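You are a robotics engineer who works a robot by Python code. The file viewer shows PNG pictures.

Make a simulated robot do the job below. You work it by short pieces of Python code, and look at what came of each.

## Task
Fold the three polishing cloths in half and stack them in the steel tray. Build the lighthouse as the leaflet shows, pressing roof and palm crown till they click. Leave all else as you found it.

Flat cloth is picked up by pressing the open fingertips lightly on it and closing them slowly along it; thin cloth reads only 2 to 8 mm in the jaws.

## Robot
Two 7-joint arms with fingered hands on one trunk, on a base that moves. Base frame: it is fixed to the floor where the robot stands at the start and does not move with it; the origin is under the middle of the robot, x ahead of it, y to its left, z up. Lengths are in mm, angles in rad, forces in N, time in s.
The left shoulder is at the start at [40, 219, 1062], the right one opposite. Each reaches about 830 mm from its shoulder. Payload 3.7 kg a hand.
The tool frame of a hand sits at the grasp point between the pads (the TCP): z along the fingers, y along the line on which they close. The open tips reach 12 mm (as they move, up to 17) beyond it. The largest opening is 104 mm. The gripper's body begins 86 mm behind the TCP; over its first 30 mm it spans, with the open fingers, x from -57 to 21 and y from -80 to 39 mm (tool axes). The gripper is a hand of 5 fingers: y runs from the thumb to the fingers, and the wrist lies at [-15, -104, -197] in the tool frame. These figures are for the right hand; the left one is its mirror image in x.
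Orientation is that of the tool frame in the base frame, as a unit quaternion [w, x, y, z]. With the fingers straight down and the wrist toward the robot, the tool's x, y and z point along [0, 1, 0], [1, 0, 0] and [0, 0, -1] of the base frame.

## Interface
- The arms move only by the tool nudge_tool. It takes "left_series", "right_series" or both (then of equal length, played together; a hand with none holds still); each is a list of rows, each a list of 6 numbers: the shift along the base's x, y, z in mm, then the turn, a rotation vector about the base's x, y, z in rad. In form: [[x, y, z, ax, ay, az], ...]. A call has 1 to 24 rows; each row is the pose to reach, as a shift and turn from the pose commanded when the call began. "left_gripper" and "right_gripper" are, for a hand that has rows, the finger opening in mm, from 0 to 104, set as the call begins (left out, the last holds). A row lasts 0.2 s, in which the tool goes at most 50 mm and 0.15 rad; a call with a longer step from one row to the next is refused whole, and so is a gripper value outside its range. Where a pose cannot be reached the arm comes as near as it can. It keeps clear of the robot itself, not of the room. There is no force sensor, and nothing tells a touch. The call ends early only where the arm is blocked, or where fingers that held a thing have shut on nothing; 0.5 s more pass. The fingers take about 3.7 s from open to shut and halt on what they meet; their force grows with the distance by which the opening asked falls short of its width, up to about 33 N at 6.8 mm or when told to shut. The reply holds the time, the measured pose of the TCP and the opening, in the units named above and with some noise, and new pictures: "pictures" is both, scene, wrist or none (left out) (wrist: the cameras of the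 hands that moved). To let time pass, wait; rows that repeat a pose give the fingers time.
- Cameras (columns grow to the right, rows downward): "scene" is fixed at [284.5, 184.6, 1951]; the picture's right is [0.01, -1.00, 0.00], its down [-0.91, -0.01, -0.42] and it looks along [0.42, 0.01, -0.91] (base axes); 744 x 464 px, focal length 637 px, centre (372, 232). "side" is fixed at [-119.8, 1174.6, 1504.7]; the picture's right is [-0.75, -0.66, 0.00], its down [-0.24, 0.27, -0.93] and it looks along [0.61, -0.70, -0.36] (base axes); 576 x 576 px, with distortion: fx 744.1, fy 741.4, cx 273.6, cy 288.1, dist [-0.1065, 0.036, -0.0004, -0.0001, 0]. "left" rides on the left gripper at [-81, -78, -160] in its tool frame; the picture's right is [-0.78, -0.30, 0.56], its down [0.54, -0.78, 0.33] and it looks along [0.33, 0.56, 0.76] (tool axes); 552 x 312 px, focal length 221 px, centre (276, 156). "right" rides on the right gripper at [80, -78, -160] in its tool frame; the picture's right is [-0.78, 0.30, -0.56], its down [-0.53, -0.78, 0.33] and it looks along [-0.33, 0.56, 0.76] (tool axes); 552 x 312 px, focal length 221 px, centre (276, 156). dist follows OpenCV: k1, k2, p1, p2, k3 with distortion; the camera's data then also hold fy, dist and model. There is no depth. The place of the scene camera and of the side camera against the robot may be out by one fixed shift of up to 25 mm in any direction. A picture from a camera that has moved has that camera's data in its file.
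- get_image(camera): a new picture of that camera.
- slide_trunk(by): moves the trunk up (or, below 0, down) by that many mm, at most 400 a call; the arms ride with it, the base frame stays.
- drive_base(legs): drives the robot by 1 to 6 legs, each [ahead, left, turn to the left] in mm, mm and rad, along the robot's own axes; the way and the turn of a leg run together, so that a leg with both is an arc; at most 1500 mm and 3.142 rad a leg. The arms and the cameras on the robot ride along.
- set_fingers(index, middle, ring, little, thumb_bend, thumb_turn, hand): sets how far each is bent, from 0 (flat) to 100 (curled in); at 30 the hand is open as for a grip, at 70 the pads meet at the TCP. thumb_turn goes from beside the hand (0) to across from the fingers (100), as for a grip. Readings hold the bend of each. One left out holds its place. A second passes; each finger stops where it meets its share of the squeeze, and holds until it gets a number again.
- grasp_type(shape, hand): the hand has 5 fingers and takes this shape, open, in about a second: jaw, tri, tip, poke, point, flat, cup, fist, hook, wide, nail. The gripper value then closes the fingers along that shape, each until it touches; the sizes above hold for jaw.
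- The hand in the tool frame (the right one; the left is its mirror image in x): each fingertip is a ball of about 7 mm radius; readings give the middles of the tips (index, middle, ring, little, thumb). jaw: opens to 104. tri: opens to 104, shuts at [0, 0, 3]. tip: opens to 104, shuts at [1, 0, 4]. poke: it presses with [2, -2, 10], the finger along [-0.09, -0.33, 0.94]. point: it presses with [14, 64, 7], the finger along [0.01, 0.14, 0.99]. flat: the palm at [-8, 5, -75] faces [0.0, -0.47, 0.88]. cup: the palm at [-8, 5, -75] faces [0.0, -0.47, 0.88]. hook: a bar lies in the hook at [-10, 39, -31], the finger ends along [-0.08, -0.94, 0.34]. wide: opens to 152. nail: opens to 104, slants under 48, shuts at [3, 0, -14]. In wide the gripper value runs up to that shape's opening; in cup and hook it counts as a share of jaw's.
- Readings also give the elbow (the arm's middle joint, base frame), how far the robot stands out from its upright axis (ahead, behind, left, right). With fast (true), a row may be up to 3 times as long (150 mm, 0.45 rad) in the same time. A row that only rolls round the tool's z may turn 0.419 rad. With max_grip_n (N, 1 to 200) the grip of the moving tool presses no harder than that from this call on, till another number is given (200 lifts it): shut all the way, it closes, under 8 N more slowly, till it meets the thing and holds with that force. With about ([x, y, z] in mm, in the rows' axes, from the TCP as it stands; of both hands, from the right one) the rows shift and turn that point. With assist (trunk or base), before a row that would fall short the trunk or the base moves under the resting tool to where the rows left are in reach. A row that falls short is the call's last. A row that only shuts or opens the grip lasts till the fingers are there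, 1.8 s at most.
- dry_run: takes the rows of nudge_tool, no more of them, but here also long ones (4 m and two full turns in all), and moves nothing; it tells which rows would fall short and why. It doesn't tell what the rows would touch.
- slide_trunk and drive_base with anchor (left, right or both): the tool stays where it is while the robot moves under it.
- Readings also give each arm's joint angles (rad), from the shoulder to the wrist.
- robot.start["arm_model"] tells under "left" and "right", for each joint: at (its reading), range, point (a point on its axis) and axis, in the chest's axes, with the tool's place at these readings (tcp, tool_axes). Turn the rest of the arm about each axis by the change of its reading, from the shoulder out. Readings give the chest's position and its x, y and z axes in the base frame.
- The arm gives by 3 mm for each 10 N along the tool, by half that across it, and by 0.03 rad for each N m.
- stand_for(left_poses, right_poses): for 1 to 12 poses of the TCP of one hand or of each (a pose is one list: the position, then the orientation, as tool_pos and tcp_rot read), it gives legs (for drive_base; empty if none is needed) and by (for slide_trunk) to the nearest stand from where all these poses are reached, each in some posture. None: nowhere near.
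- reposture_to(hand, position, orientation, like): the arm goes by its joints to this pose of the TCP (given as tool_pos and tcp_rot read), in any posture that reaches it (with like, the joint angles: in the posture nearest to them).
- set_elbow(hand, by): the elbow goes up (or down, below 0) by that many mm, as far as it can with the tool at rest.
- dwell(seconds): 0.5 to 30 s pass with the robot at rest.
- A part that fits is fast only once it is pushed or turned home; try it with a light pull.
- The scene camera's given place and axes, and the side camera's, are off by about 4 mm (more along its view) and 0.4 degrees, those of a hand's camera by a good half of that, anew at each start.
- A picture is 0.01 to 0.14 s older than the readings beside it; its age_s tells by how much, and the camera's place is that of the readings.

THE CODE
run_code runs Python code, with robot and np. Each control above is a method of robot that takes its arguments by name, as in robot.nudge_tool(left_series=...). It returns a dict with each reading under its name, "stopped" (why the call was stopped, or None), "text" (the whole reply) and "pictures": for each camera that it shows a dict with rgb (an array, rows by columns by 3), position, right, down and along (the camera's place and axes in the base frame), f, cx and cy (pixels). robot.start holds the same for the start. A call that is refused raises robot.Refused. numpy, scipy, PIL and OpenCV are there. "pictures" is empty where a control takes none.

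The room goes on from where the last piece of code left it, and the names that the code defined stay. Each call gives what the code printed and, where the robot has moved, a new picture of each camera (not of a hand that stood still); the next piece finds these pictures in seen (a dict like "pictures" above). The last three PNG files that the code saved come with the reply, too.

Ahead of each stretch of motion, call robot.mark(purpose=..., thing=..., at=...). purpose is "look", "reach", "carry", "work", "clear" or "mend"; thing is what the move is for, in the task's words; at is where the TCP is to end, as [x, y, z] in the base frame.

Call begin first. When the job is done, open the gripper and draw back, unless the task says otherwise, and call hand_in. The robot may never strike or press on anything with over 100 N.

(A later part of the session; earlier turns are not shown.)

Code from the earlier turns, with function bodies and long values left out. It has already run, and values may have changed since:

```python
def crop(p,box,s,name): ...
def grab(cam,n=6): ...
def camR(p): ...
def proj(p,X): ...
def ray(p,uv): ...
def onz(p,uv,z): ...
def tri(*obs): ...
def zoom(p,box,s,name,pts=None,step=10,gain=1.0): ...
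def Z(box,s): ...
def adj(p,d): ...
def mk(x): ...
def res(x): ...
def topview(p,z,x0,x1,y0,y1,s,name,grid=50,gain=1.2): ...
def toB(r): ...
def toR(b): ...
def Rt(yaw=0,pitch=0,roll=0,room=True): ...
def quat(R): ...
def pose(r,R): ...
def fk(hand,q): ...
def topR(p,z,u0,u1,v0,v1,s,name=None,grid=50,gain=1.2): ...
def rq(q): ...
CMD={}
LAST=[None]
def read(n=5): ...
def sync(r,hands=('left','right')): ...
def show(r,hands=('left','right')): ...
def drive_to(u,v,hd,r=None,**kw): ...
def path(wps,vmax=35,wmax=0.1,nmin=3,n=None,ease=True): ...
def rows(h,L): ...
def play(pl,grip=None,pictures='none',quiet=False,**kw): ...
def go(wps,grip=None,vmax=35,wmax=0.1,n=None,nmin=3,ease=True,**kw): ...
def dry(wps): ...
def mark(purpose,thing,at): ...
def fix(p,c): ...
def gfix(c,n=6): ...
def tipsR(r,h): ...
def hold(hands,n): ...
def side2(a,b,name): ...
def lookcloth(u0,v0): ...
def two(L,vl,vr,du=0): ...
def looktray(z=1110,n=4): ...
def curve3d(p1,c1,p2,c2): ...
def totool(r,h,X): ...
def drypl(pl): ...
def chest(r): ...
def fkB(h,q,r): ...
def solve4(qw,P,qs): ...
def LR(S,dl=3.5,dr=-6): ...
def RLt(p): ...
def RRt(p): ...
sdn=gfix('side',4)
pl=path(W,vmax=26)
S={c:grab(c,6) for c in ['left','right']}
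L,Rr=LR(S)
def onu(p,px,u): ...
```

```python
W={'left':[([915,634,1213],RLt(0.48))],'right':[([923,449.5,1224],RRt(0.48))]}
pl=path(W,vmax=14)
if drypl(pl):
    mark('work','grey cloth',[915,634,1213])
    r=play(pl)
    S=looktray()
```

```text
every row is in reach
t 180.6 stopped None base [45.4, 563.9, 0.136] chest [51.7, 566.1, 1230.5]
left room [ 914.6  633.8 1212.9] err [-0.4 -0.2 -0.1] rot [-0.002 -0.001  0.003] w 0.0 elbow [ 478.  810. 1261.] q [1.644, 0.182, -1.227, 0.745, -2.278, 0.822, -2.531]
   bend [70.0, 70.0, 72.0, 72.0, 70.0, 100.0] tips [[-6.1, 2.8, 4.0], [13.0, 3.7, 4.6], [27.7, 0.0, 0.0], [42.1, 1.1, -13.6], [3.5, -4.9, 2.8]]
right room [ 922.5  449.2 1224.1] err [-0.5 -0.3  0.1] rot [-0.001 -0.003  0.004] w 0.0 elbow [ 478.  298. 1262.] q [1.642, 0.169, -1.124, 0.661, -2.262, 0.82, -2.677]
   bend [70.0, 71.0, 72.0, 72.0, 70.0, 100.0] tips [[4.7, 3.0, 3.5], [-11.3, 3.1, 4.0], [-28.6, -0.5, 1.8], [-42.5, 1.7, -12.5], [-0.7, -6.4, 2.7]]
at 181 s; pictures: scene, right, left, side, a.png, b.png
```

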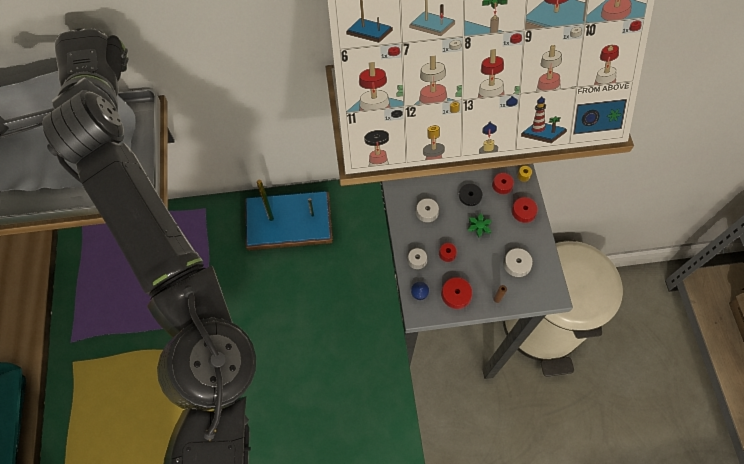

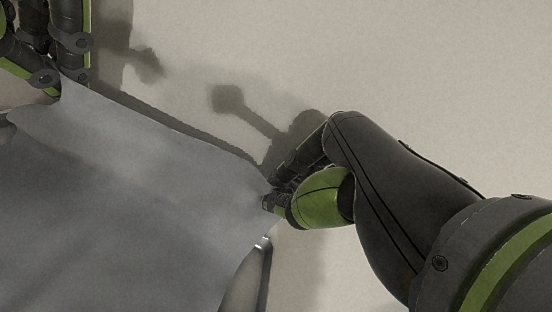

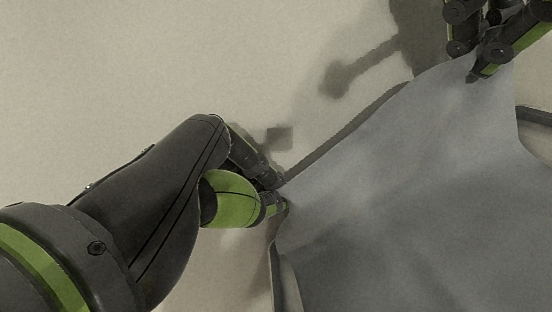

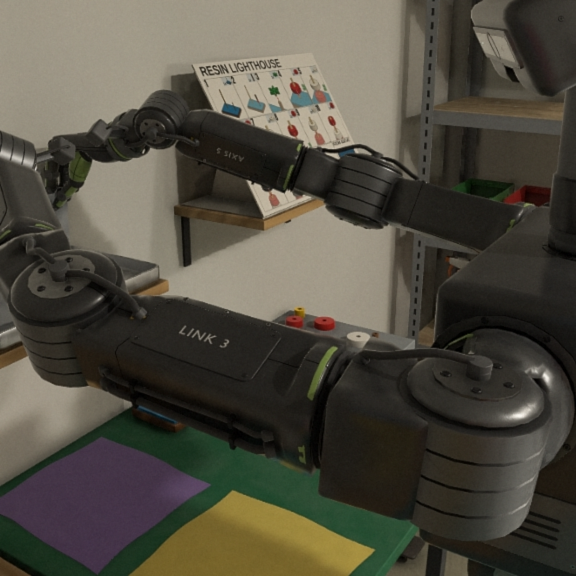

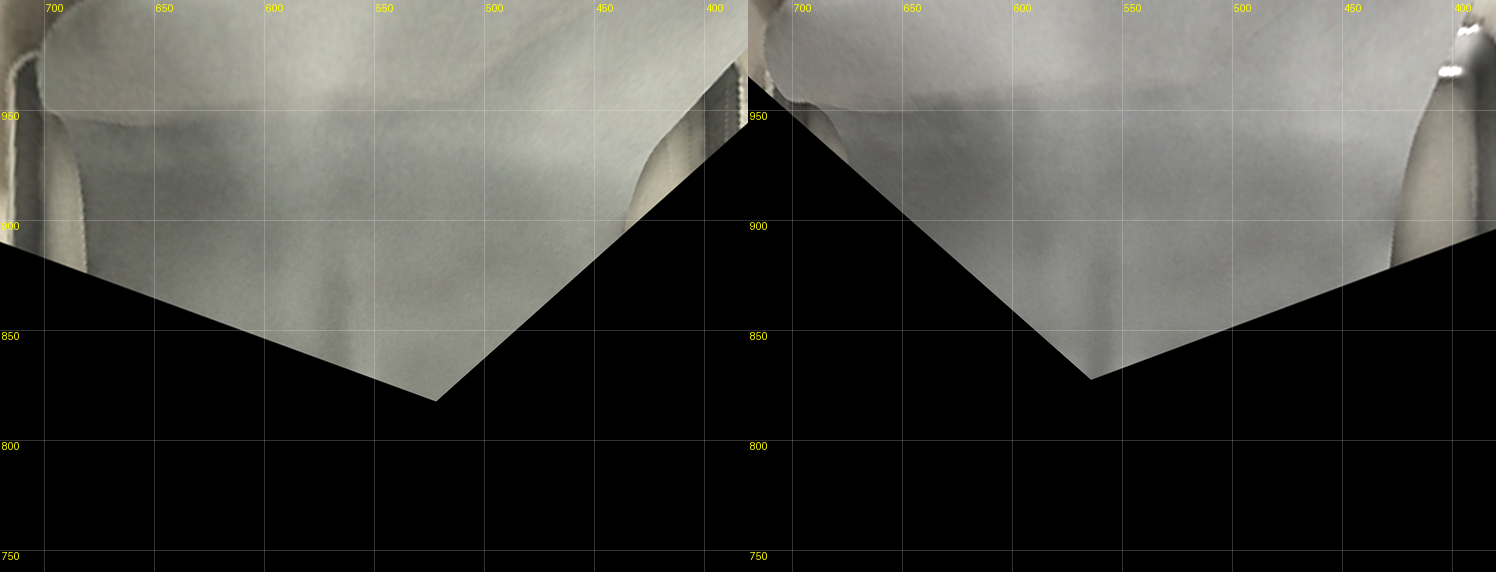

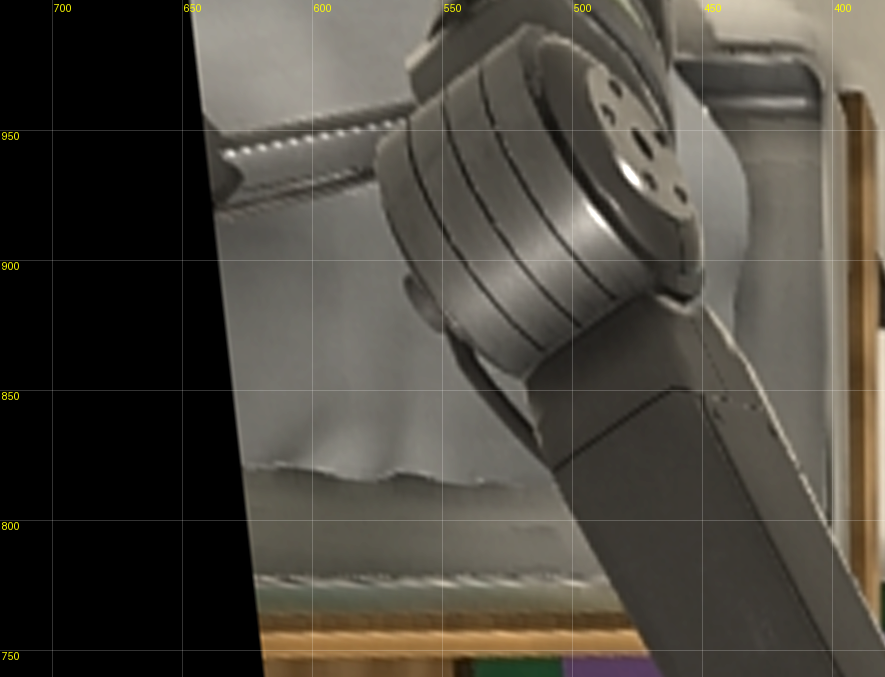

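```python
W={'left':[([897,634,1184],RLt(0.46)),([865,634,1149],RLt(0.43)),([840,634,1125],RLt(0.40))],
   'right':[([904,449.5,1188],RRt(0.46)),([872,449.5,1151],RRt(0.43)),([846,449.5,1125],RRt(0.40))]}
pl=path(W,vmax=18)
if drypl(pl):
    mark('work','grey cloth',[840,634,1125])
    r=play(pl)
    S=looktray()
    zoom(S['left'],(100,30,552,312),3,'c.png',gain=1.4)
```

```text
every row is in reach
t 183.3 stopped None base [45.4, 563.9, 0.136] chest [50.5, 565.9, 1227.7]
left room [ 838.8  634.8 1125.4] err [-1.2  0.8  0.4] rot [ 0.002 -0.003  0.002] w 0.0 elbow [ 462.  882. 1205.] q [1.471, 0.415, -1.269, 1.293, -2.45, 0.995, -2.224]
   bend [70.0, 70.0, 72.0, 72.0, 70.0, 100.0] tips [[-6.1, 2.8, 4.0], [12.8, 5.5, 5.1], [27.7, 0.0, 0.0], [42.1, 1.1, -13.6], [3.5, -4.9, 2.8]]
right room [ 843.8  449.4 1126.8] err [-2.2 -0.1  1.8] rot [ 0.003 -0.005 -0.001] w 0.0 elbow [ 456.  215. 1196.] q [1.436, 0.443, -1.201, 1.283, -2.442, 0.979, -2.3]
   bend [70.0, 71.0, 72.0, 72.0, 70.0, 100.0] tips [[4.7, 3.0, 3.5], [-11.3, 3.1, 4.0], [-28.6, -0.5, 1.8], [-42.5, 1.7, -12.5], [-0.7, -6.4, 2.7]]
at 183 s; pictures: scene, right, left, side, a.png, b.png, c.png
```

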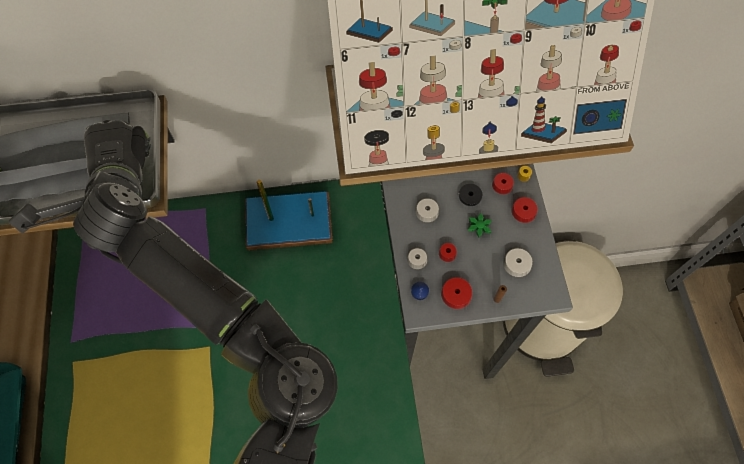

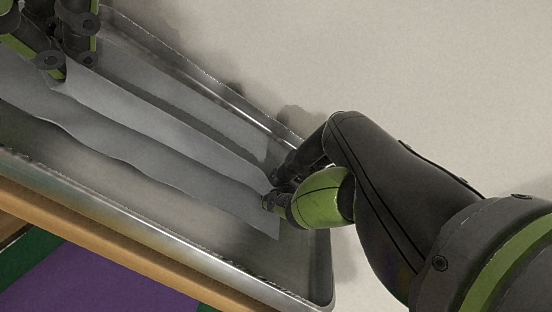

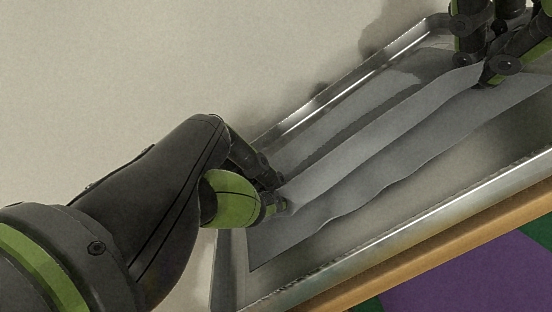

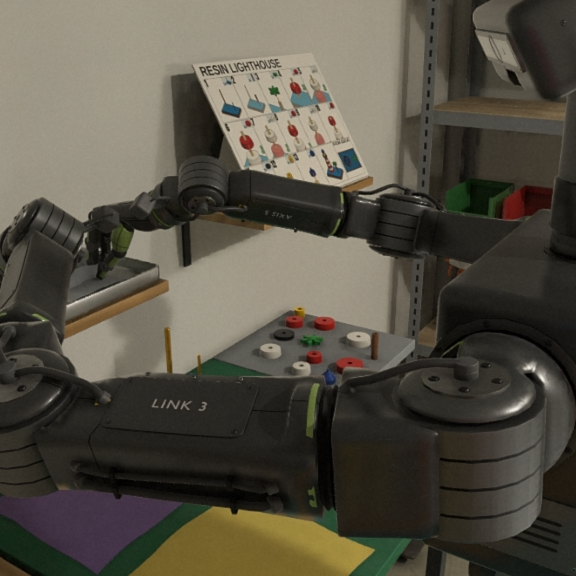

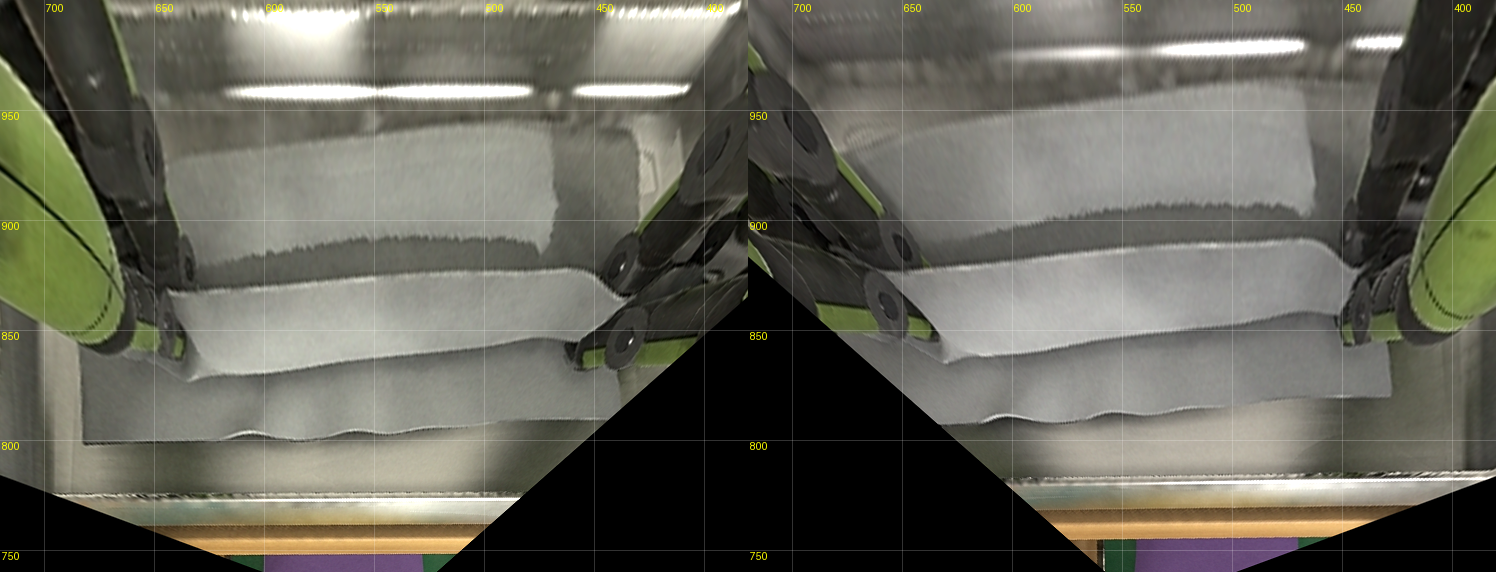

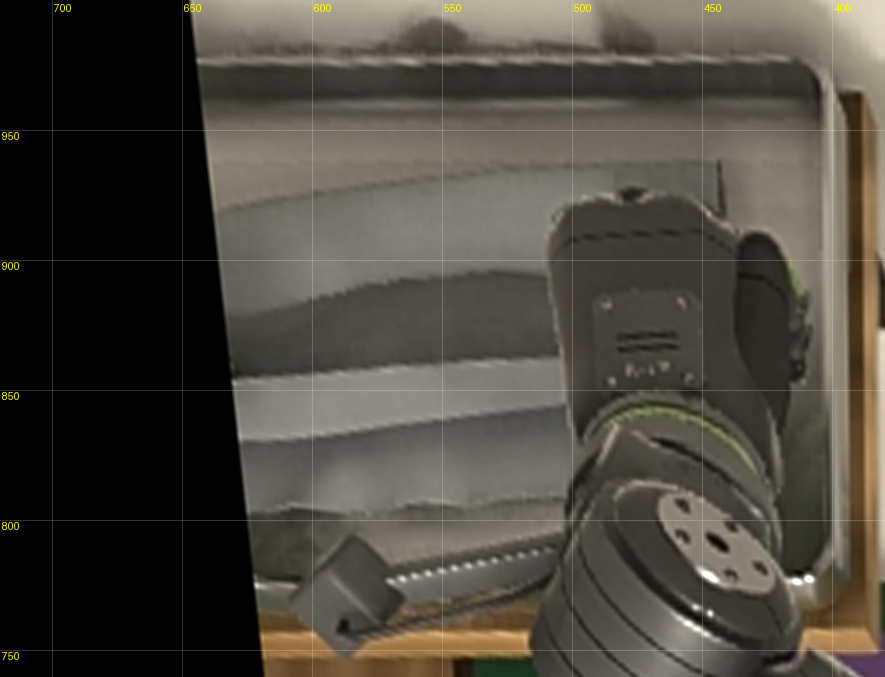

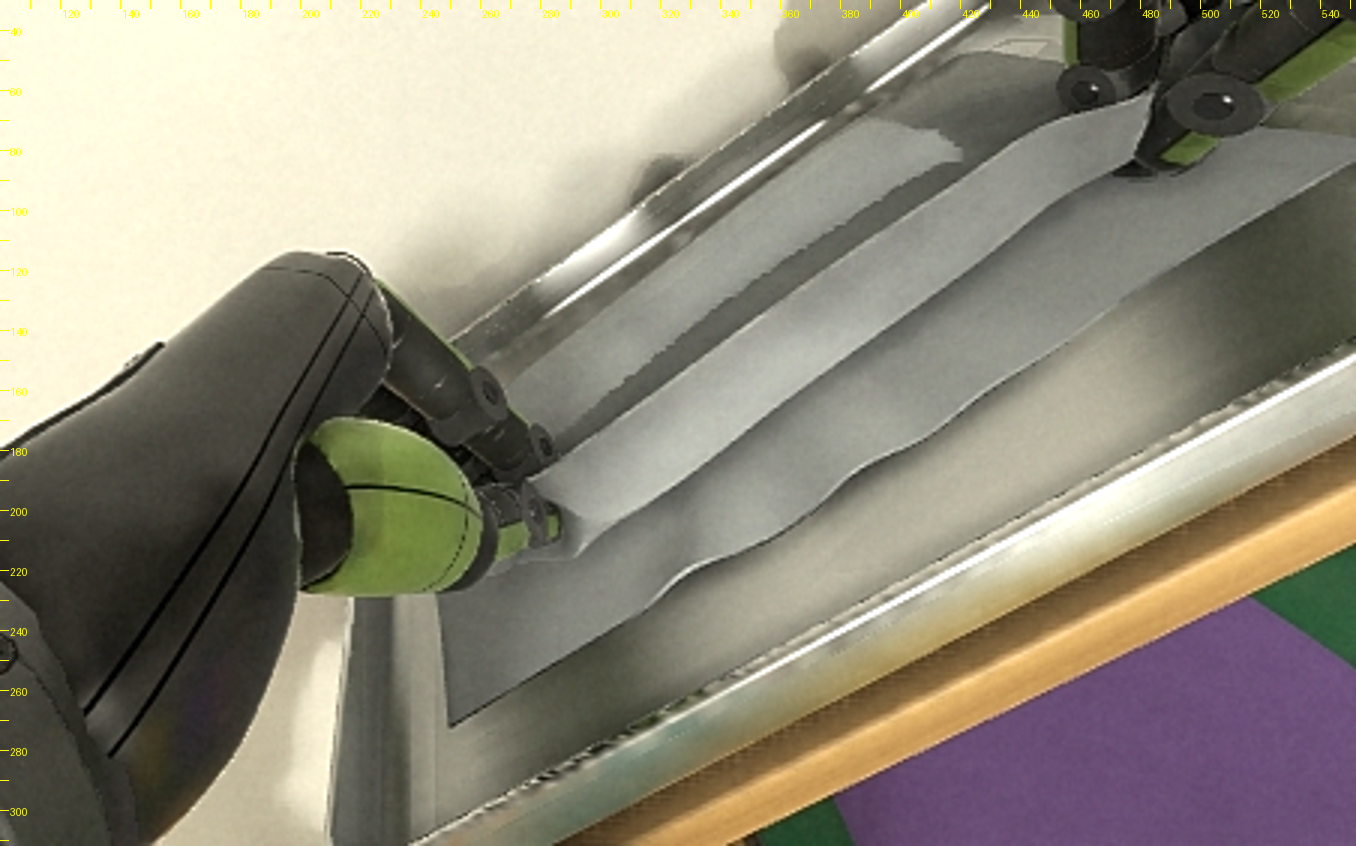

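```python
W={'left':[([822,635,1126],RLt(0.38)),([809,636,1133],RLt(0.36)),([800,640,1185],RLt(0.33))],
   'right':[([830,449,1126],RRt(0.38)),([817,448,1133],RRt(0.36)),([806,445,1185],RRt(0.33))]}
pl=path(W,vmax=14)
pl={h:[CMD[h]]*3+pl[h] for h in pl}
if drypl(pl):
    mark('clear','grey cloth',[800,640,1185])
    r=play(pl,grip=22)
    S=looktray()
    zoom(S['left'],(100,30,552,312),3,'c.png',gain=1.4)
```

```text
every row is in reach
t 187.3 stopped None base [45.4, 563.9, 0.136] chest [51.1, 566.0, 1226.3]
left room [ 799.8  640.2 1184.4] err [-0.2  0.2 -0.6] rot [ 0.     0.001 -0.003] w 19.7 elbow [ 456.  896. 1238.] q [1.583, 0.459, -1.218, 1.4, -2.286, 1.19, -2.278]
   bend [61.0, 62.0, 62.0, 62.0, 62.0, 100.0] tips [[-5.7, 17.8, 4.2], [10.8, 17.2, 4.0], [28.5, 19.0, 0.3], [42.7, 21.0, -11.8], [-0.3, -19.7, 4.0]]
right room [ 805.9  444.9 1183.9] err [-0.1 -0.1 -1.1] rot [ 0.004 -0.002 -0.001] w 22.5 elbow [ 453.  204. 1224.] q [1.532, 0.48, -1.136, 1.388, -2.302, 1.19, -2.351]
   bend [61.0, 61.0, 62.0, 61.0, 61.0, 100.0] tips [[6.2, 17.5, 4.2], [-10.9, 19.1, 3.4], [-28.3, 17.9, 0.2], [-43.1, 21.1, -11.5], [0.4, -19.1, 3.3]]
at 187 s; pictures: scene, right, left, side, a.png, b.png, c.png
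```

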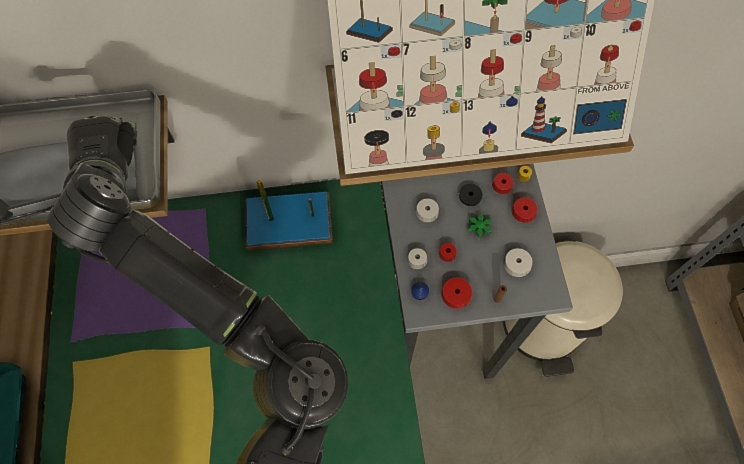

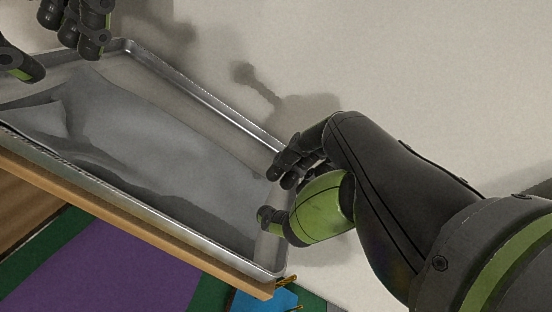

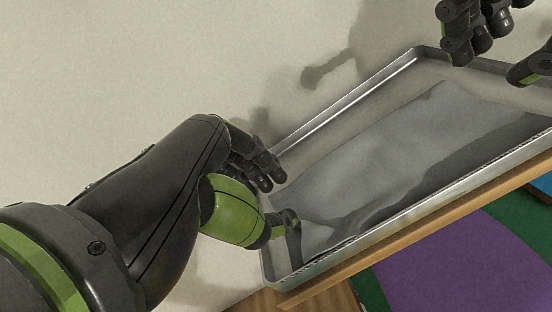

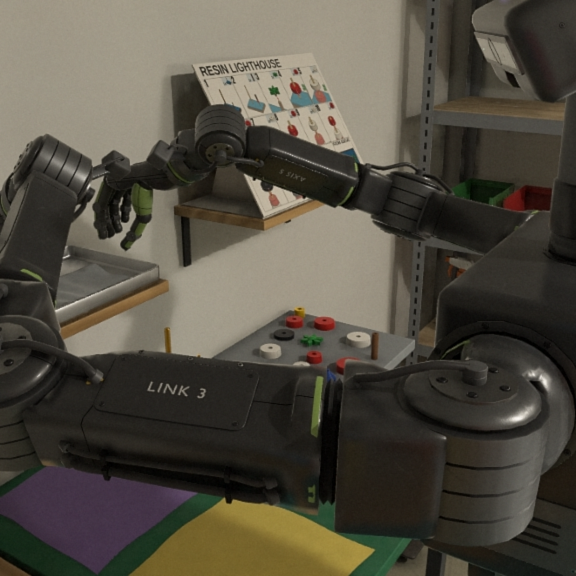

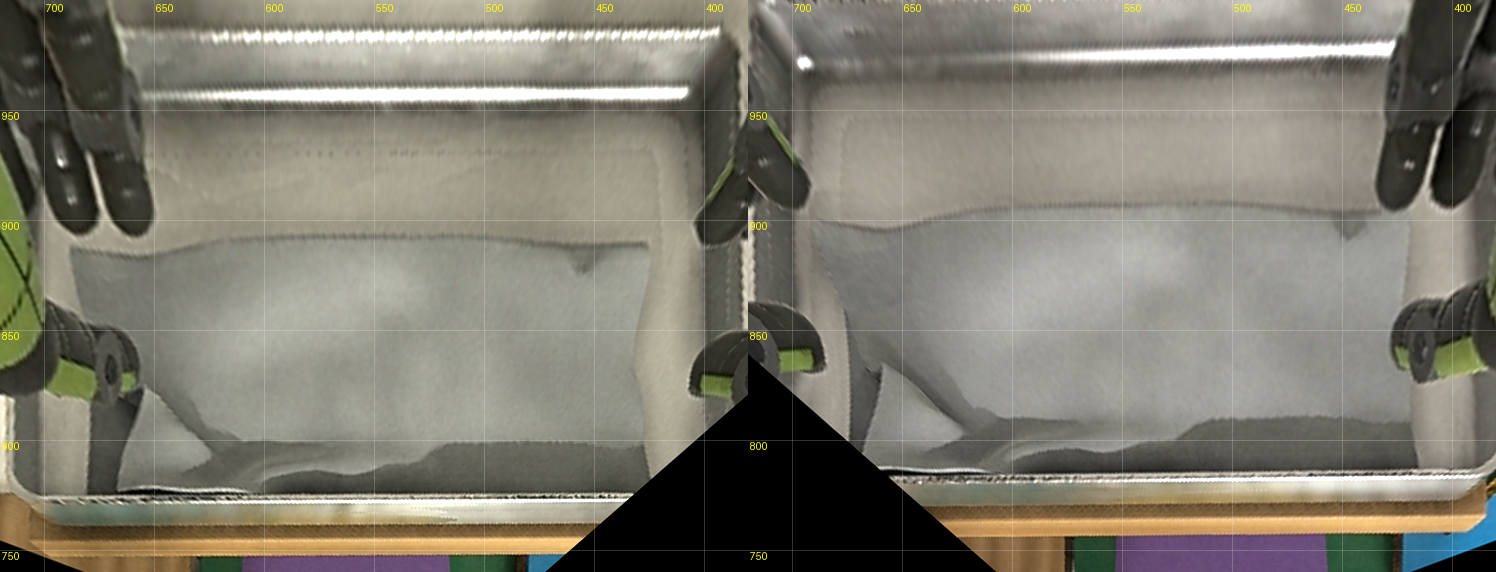

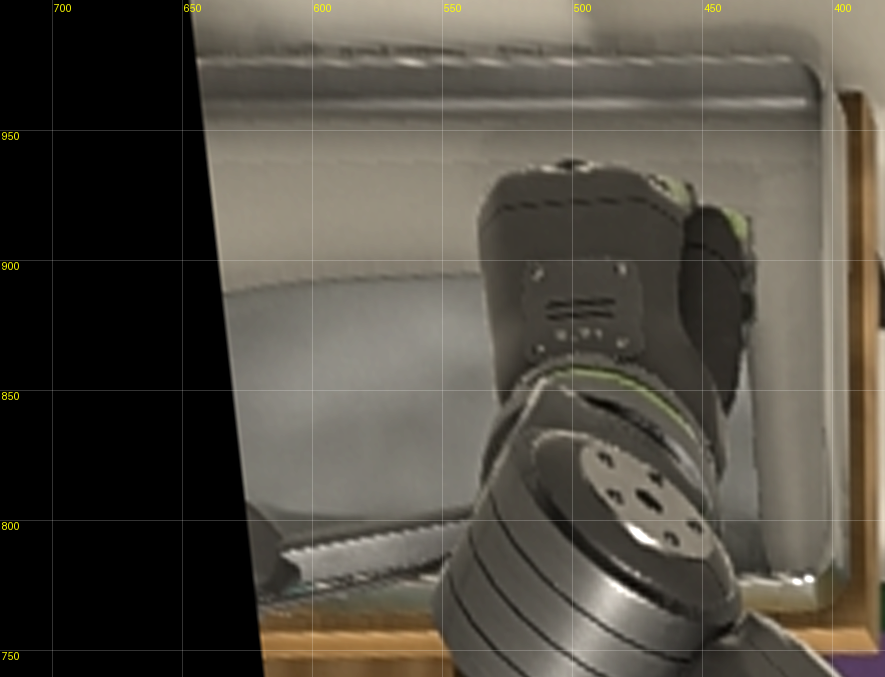

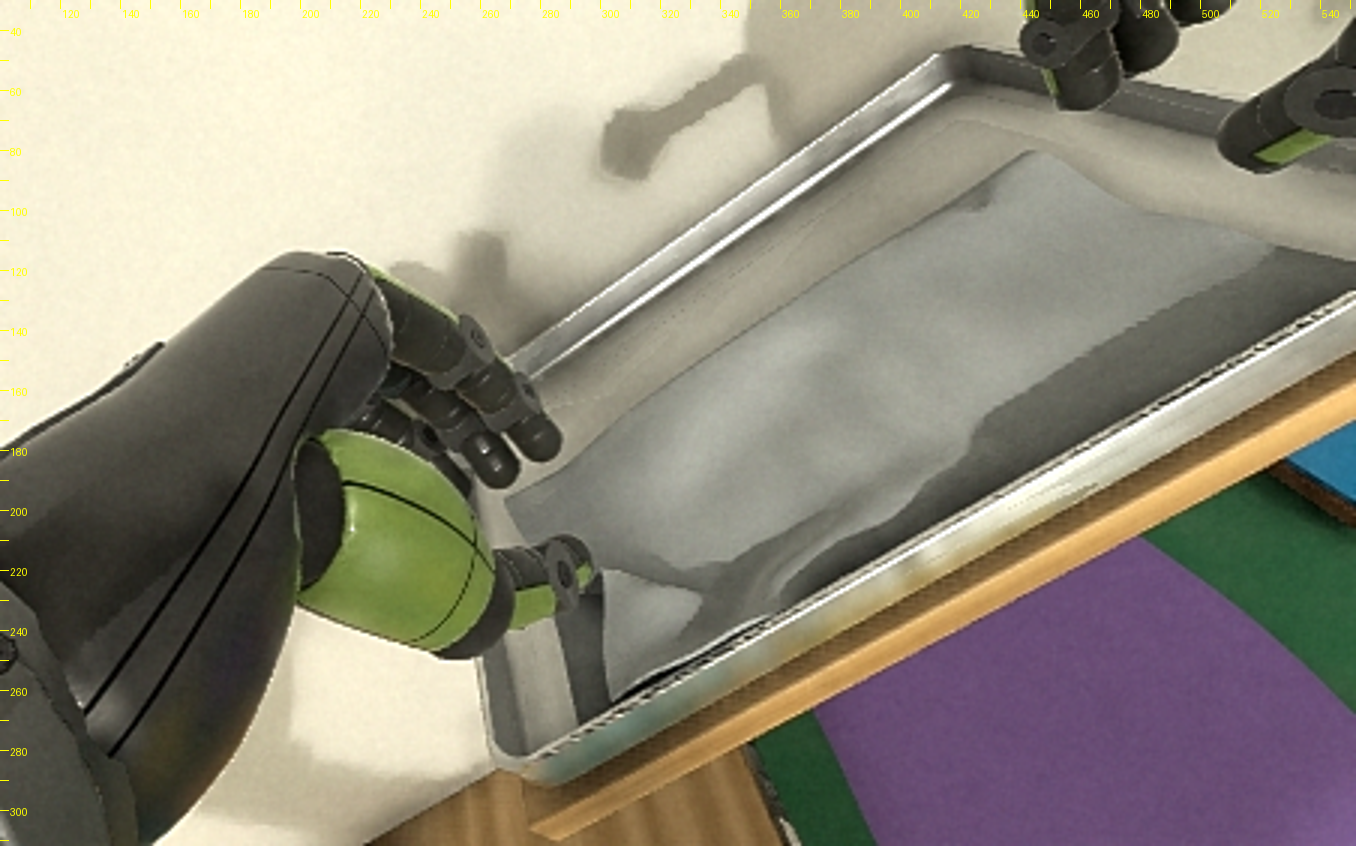

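```python
S={c:grab(c,8) for c in ['left','right']}
zoom(S['left'],(255,185,405,290),8,'a.png',gain=1.7)
zoom(S['right'],(0,55,150,180),8,'b.png',gain=1.7)
sdn=gfix('side',6)
zoom(sdn,(40,230,180,340),8,'c.png',gain=1.5)
```

```text
at 187 s; pictures: a.png, b.png, c.png
```

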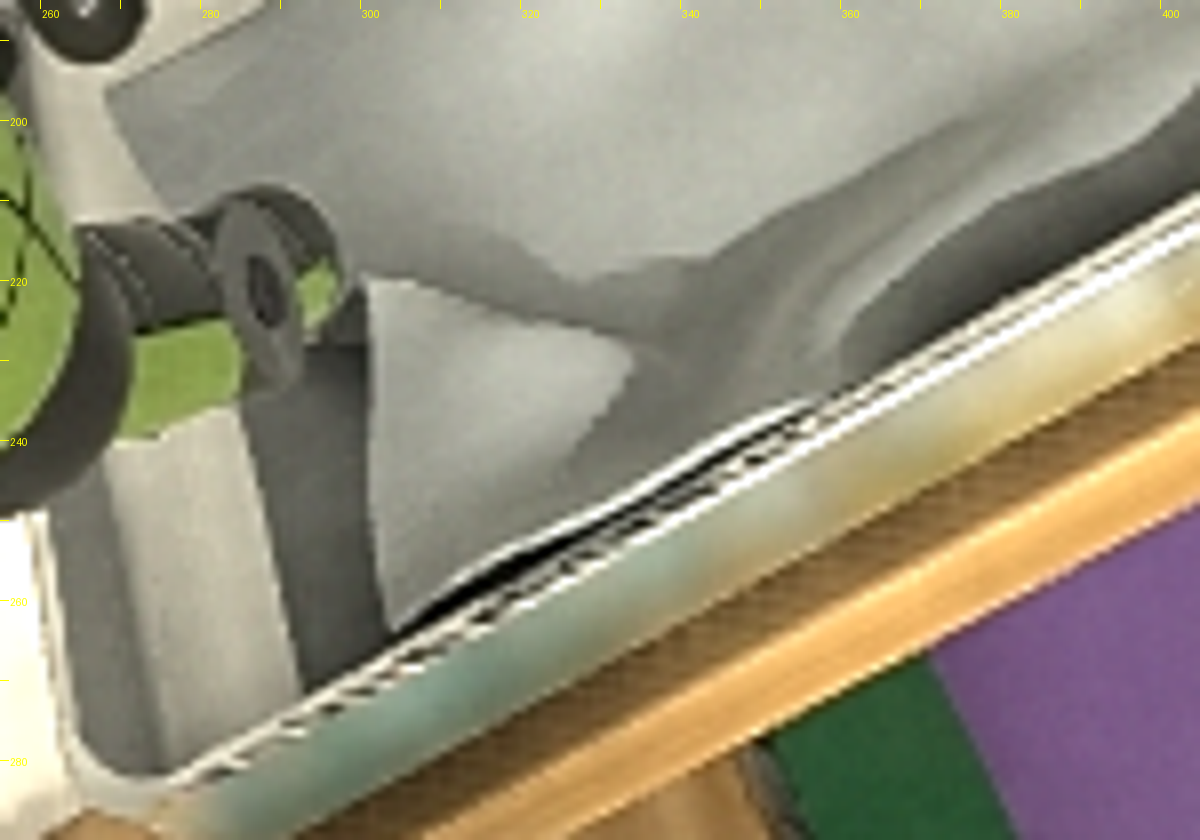

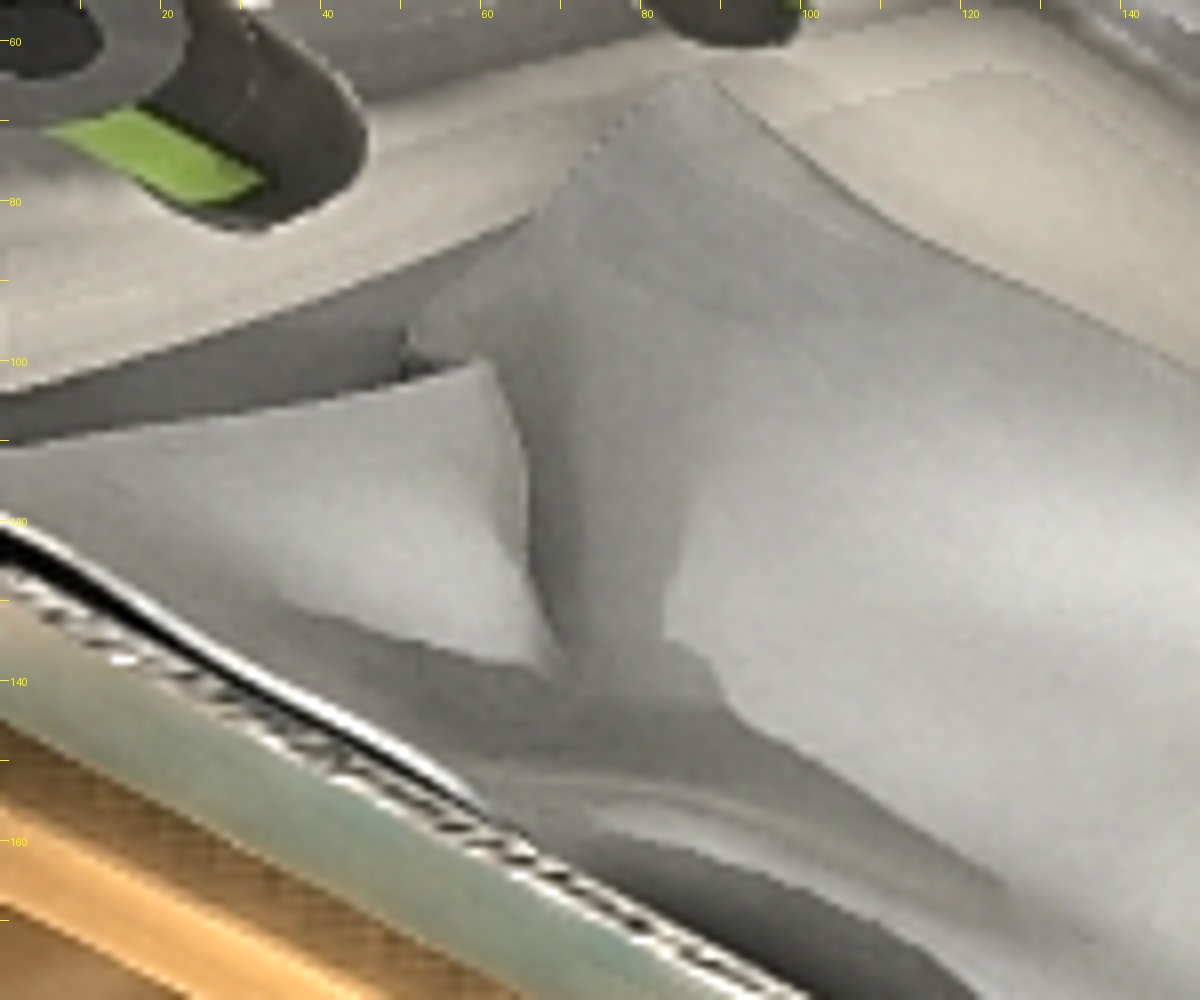

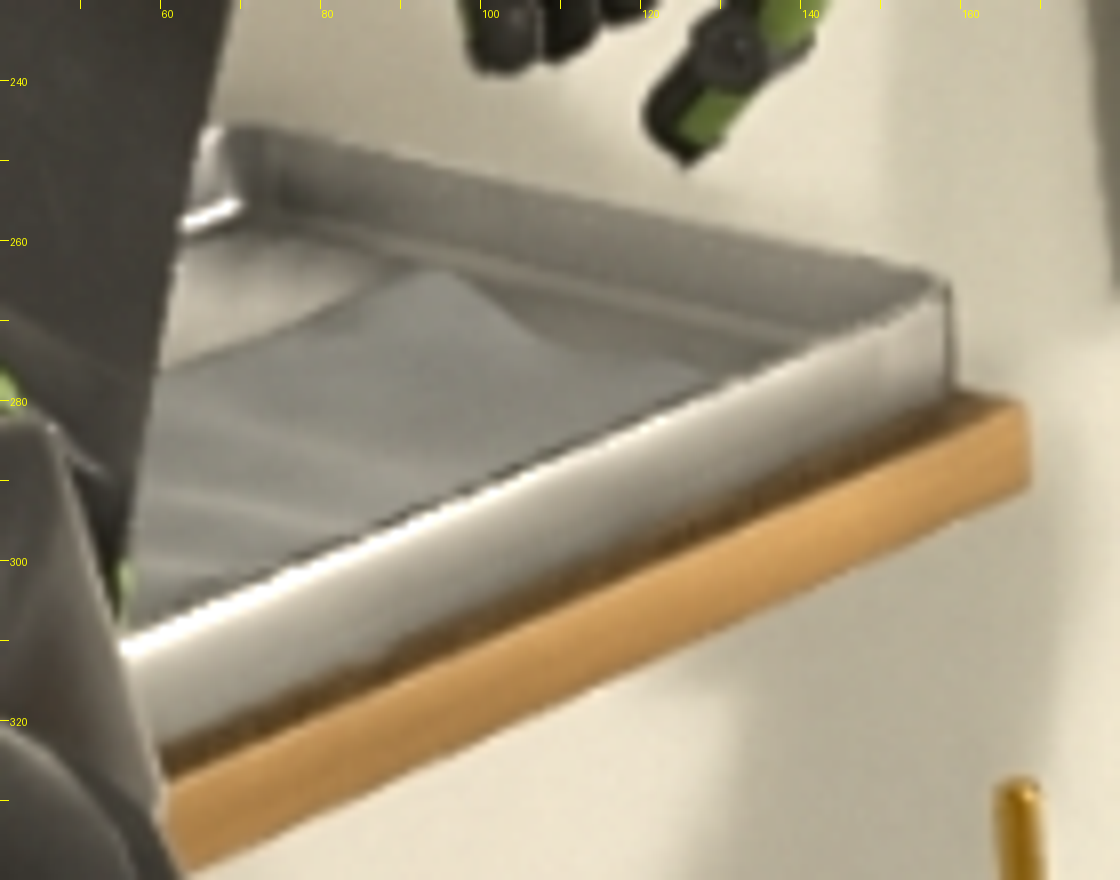

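```python
def seq(*pls):
    return {h:sum([p[h] for p in pls],[]) for h in pls[0]}
def chain(legs):
    """legs: list of (wps,kw); returns joined plan without changing CMD"""
    keep=dict(CMD); out=[]
    for w,kw in legs:
        p=path(w,**kw); out.append(p)
        for h in p: CMD[h]=p[h][-1]
    CMD.update(keep); return seq(*out)
def LRw(l,r,p): return {'left':[(list(x),RLt(q)) for x,q in zip(l,p)],'right':[(list(x),RRt(q)) for x,q in zip(r,p)]}
pl=chain([(LRw([(852,640,1158),(862,640,1126.5)],[(859,453,1158),(869,453,1127)],[0.36,0.36]),dict(vmax=26)),
          (LRw([(909,635,1126.5)],[(915,448,1127)],[0.36]),dict(vmax=13)),
          (LRw([(905,636,1150),(850,640,1195)],[(911,447,1150),(856,443,1195)],[0.36,0.25]),dict(vmax=28))])
print(len(pl['left']))
if drypl(pl):
    mark('mend','grey cloth',[909,635,1126.5])
    r=play(pl)
    S=looktray()
    zoom(S['left'],(100,30,552,312),3,'c.png',gain=1.4)
```

```text
15
every row is in reach
t 190.8 stopped None base [45.4, 563.9, 0.136] chest [51.1, 566.0, 1226.3]
left room [ 849.4  640.1 1195. ] err [-0.6  0.1  0. ] rot [-0.    -0.005  0.004] w 20.4 elbow [ 472.  844. 1262.] q [1.665, 0.29, -1.234, 0.981, -2.14, 1.122, -2.512]
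   bend [61.0, 62.0, 62.0, 62.0, 62.0, 100.0] tips [[-5.7, 17.8, 4.2], [10.8, 17.2, 4.0], [28.5, 19.0, 0.3], [42.7, 21.0, -11.8], [0.3, -18.9, 3.2]]
right room [ 855.   443.5 1194.6] err [-1.   0.5 -0.4] rot [ 0.001 -0.005 -0.005] w 22.3 elbow [ 470.  255. 1254.] q [1.634, 0.307, -1.159, 0.956, -2.159, 1.129, -2.585]
   bend [61.0, 61.0, 62.0, 61.0, 62.0, 100.0] tips [[6.2, 17.5, 4.2], [-10.9, 19.1, 3.4], [-28.3, 17.9, 0.2], [-43.1, 21.1, -11.5], [0.3, -19.5, 2.5]]
at 191 s; pictures: scene, right, left, side, a.png, b.png, c.png
```

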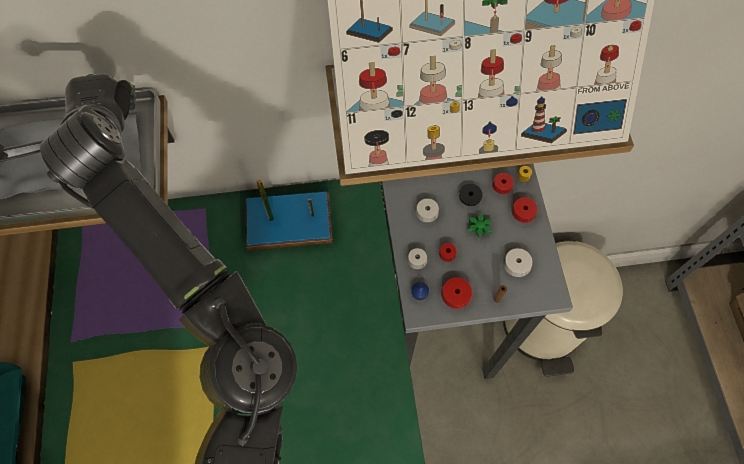

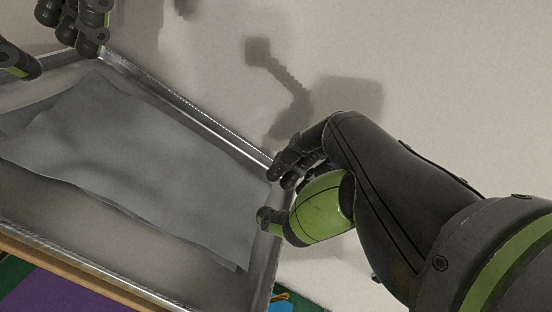

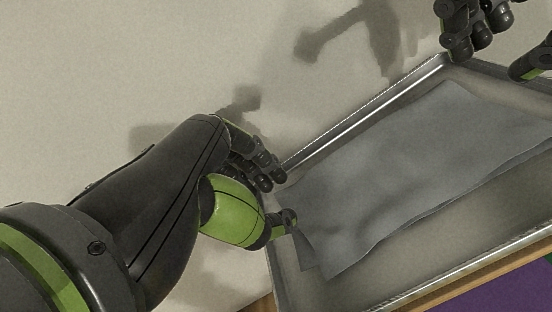

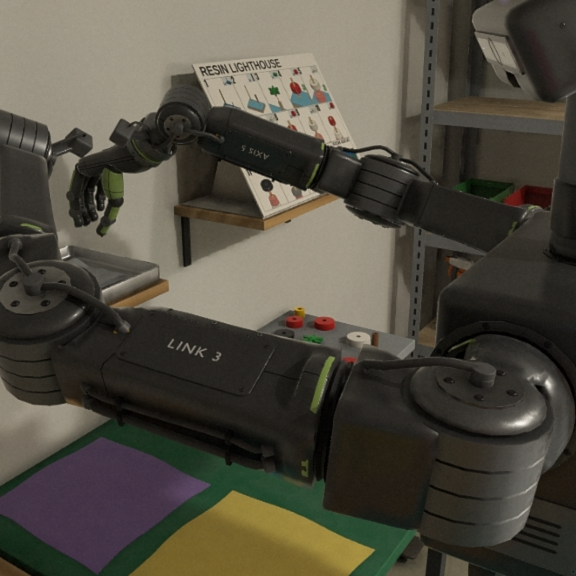

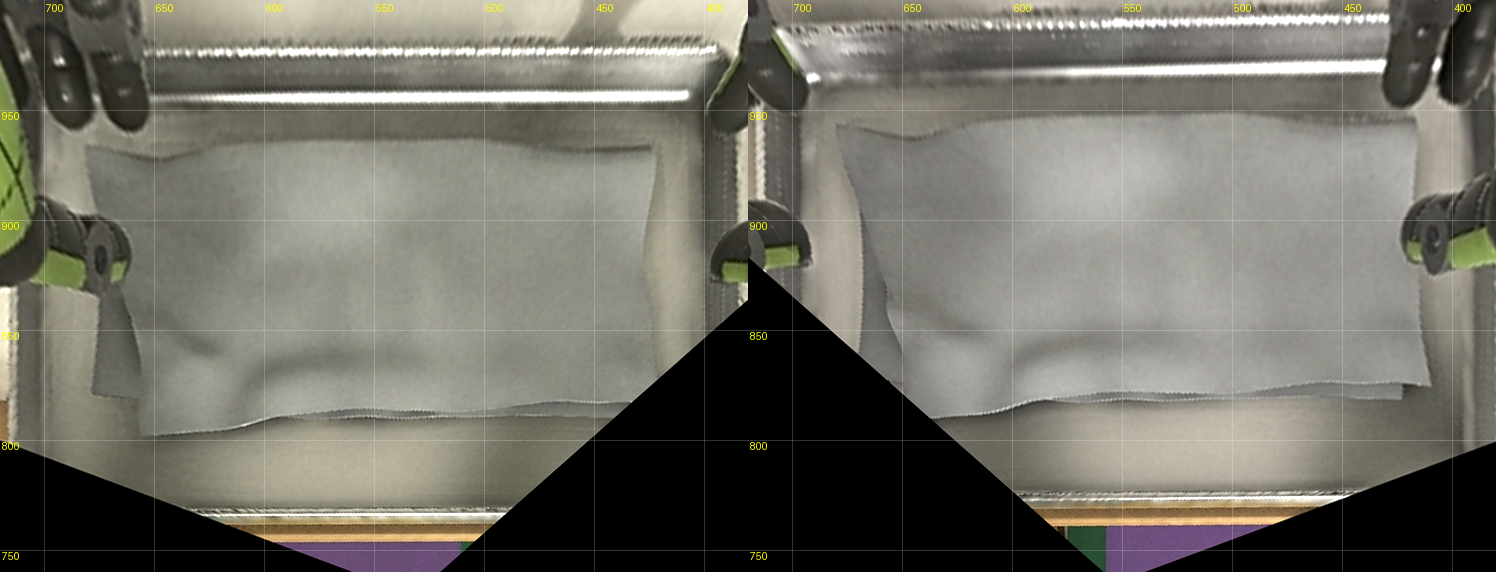

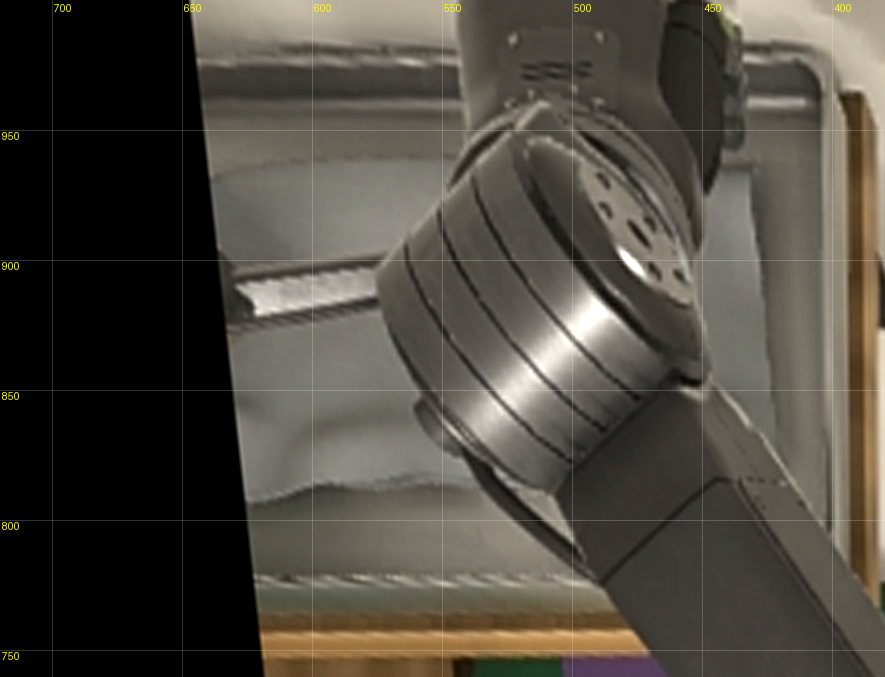

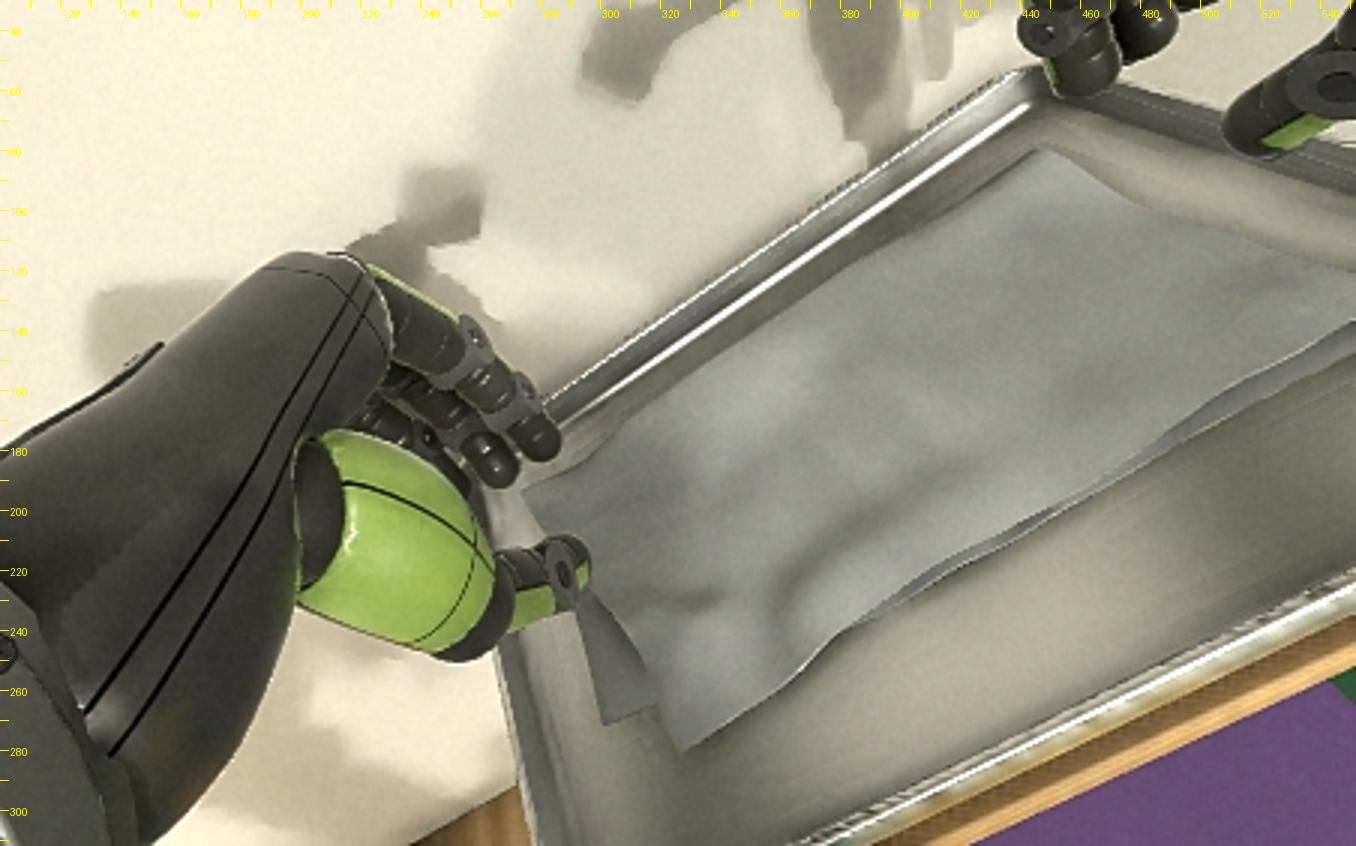

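```python
r=LAST[0]
def tcp_for(h,R,tip,target):
    return np.array(target,float)-toR(R.apply(np.array(LAST[0][h+'_fingertips'])[tip]))
p=0.36
l0=tcp_for('left',RLt(p),4,[809,642,1115.0]); l1=tcp_for('left',RLt(p),4,[812,661,1115.0]); r0=tcp_for('right',RRt(p),4,[818,438,1115.3])
print(l0,l1,r0)
up=np.array([0,0,25.])
pl=chain([(LRw([l0+up,l0],[r0+up,r0],[p,p]),dict(vmax=20)),
          (LRw([l1],[r0],[p]),dict(n=5)),
          (LRw([l1+up,(815,645,1195)],[r0+up,(821,443,1195)],[p,0.25]),dict(vmax=24))])
print(len(pl['left']))
if drypl(pl):
    mark('work','grey cloth',l1)
    r=play(pl)
    S=looktray()
```

```text
[ 825.499  640.486 1124.646] [ 828.499  659.486 1124.646] [ 835.368  439.052 1124.456]
15
every row is in reach
t 194.3 stopped None base [45.4, 563.9, 0.136] chest [51.5, 565.9, 1223.2]
left room [ 814.4  645.2 1194.5] err [-0.6  0.2 -0.5] rot [0.001 0.001 0.001] w 21.8 elbow [ 463.  877. 1255.] q [1.655, 0.396, -1.232, 1.211, -2.154, 1.204, -2.405]
   bend [61.0, 62.0, 62.0, 62.0, 61.0, 100.0] tips [[-5.7, 17.8, 4.2], [10.8, 17.2, 4.0], [28.5, 19.0, 0.3], [42.7, 21.0, -11.8], [0.3, -18.9, 3.2]]
right room [ 819.5  443.5 1194.3] err [-1.5  0.5 -0.7] rot [ 0.007 -0.002 -0.003] w 22.1 elbow [ 461.  225. 1243.] q [1.607, 0.407, -1.147, 1.196, -2.185, 1.215, -2.47]
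   bend [61.0, 61.0, 62.0, 61.0, 62.0, 100.0] tips [[6.2, 17.5, 4.2], [-10.9, 19.1, 3.4], [-28.3, 17.9, 0.2], [-43.1, 21.1, -11.5], [0.2, -19.6, 3.4]]
at 194 s; pictures: scene, right, left, side, a.png, b.png
```

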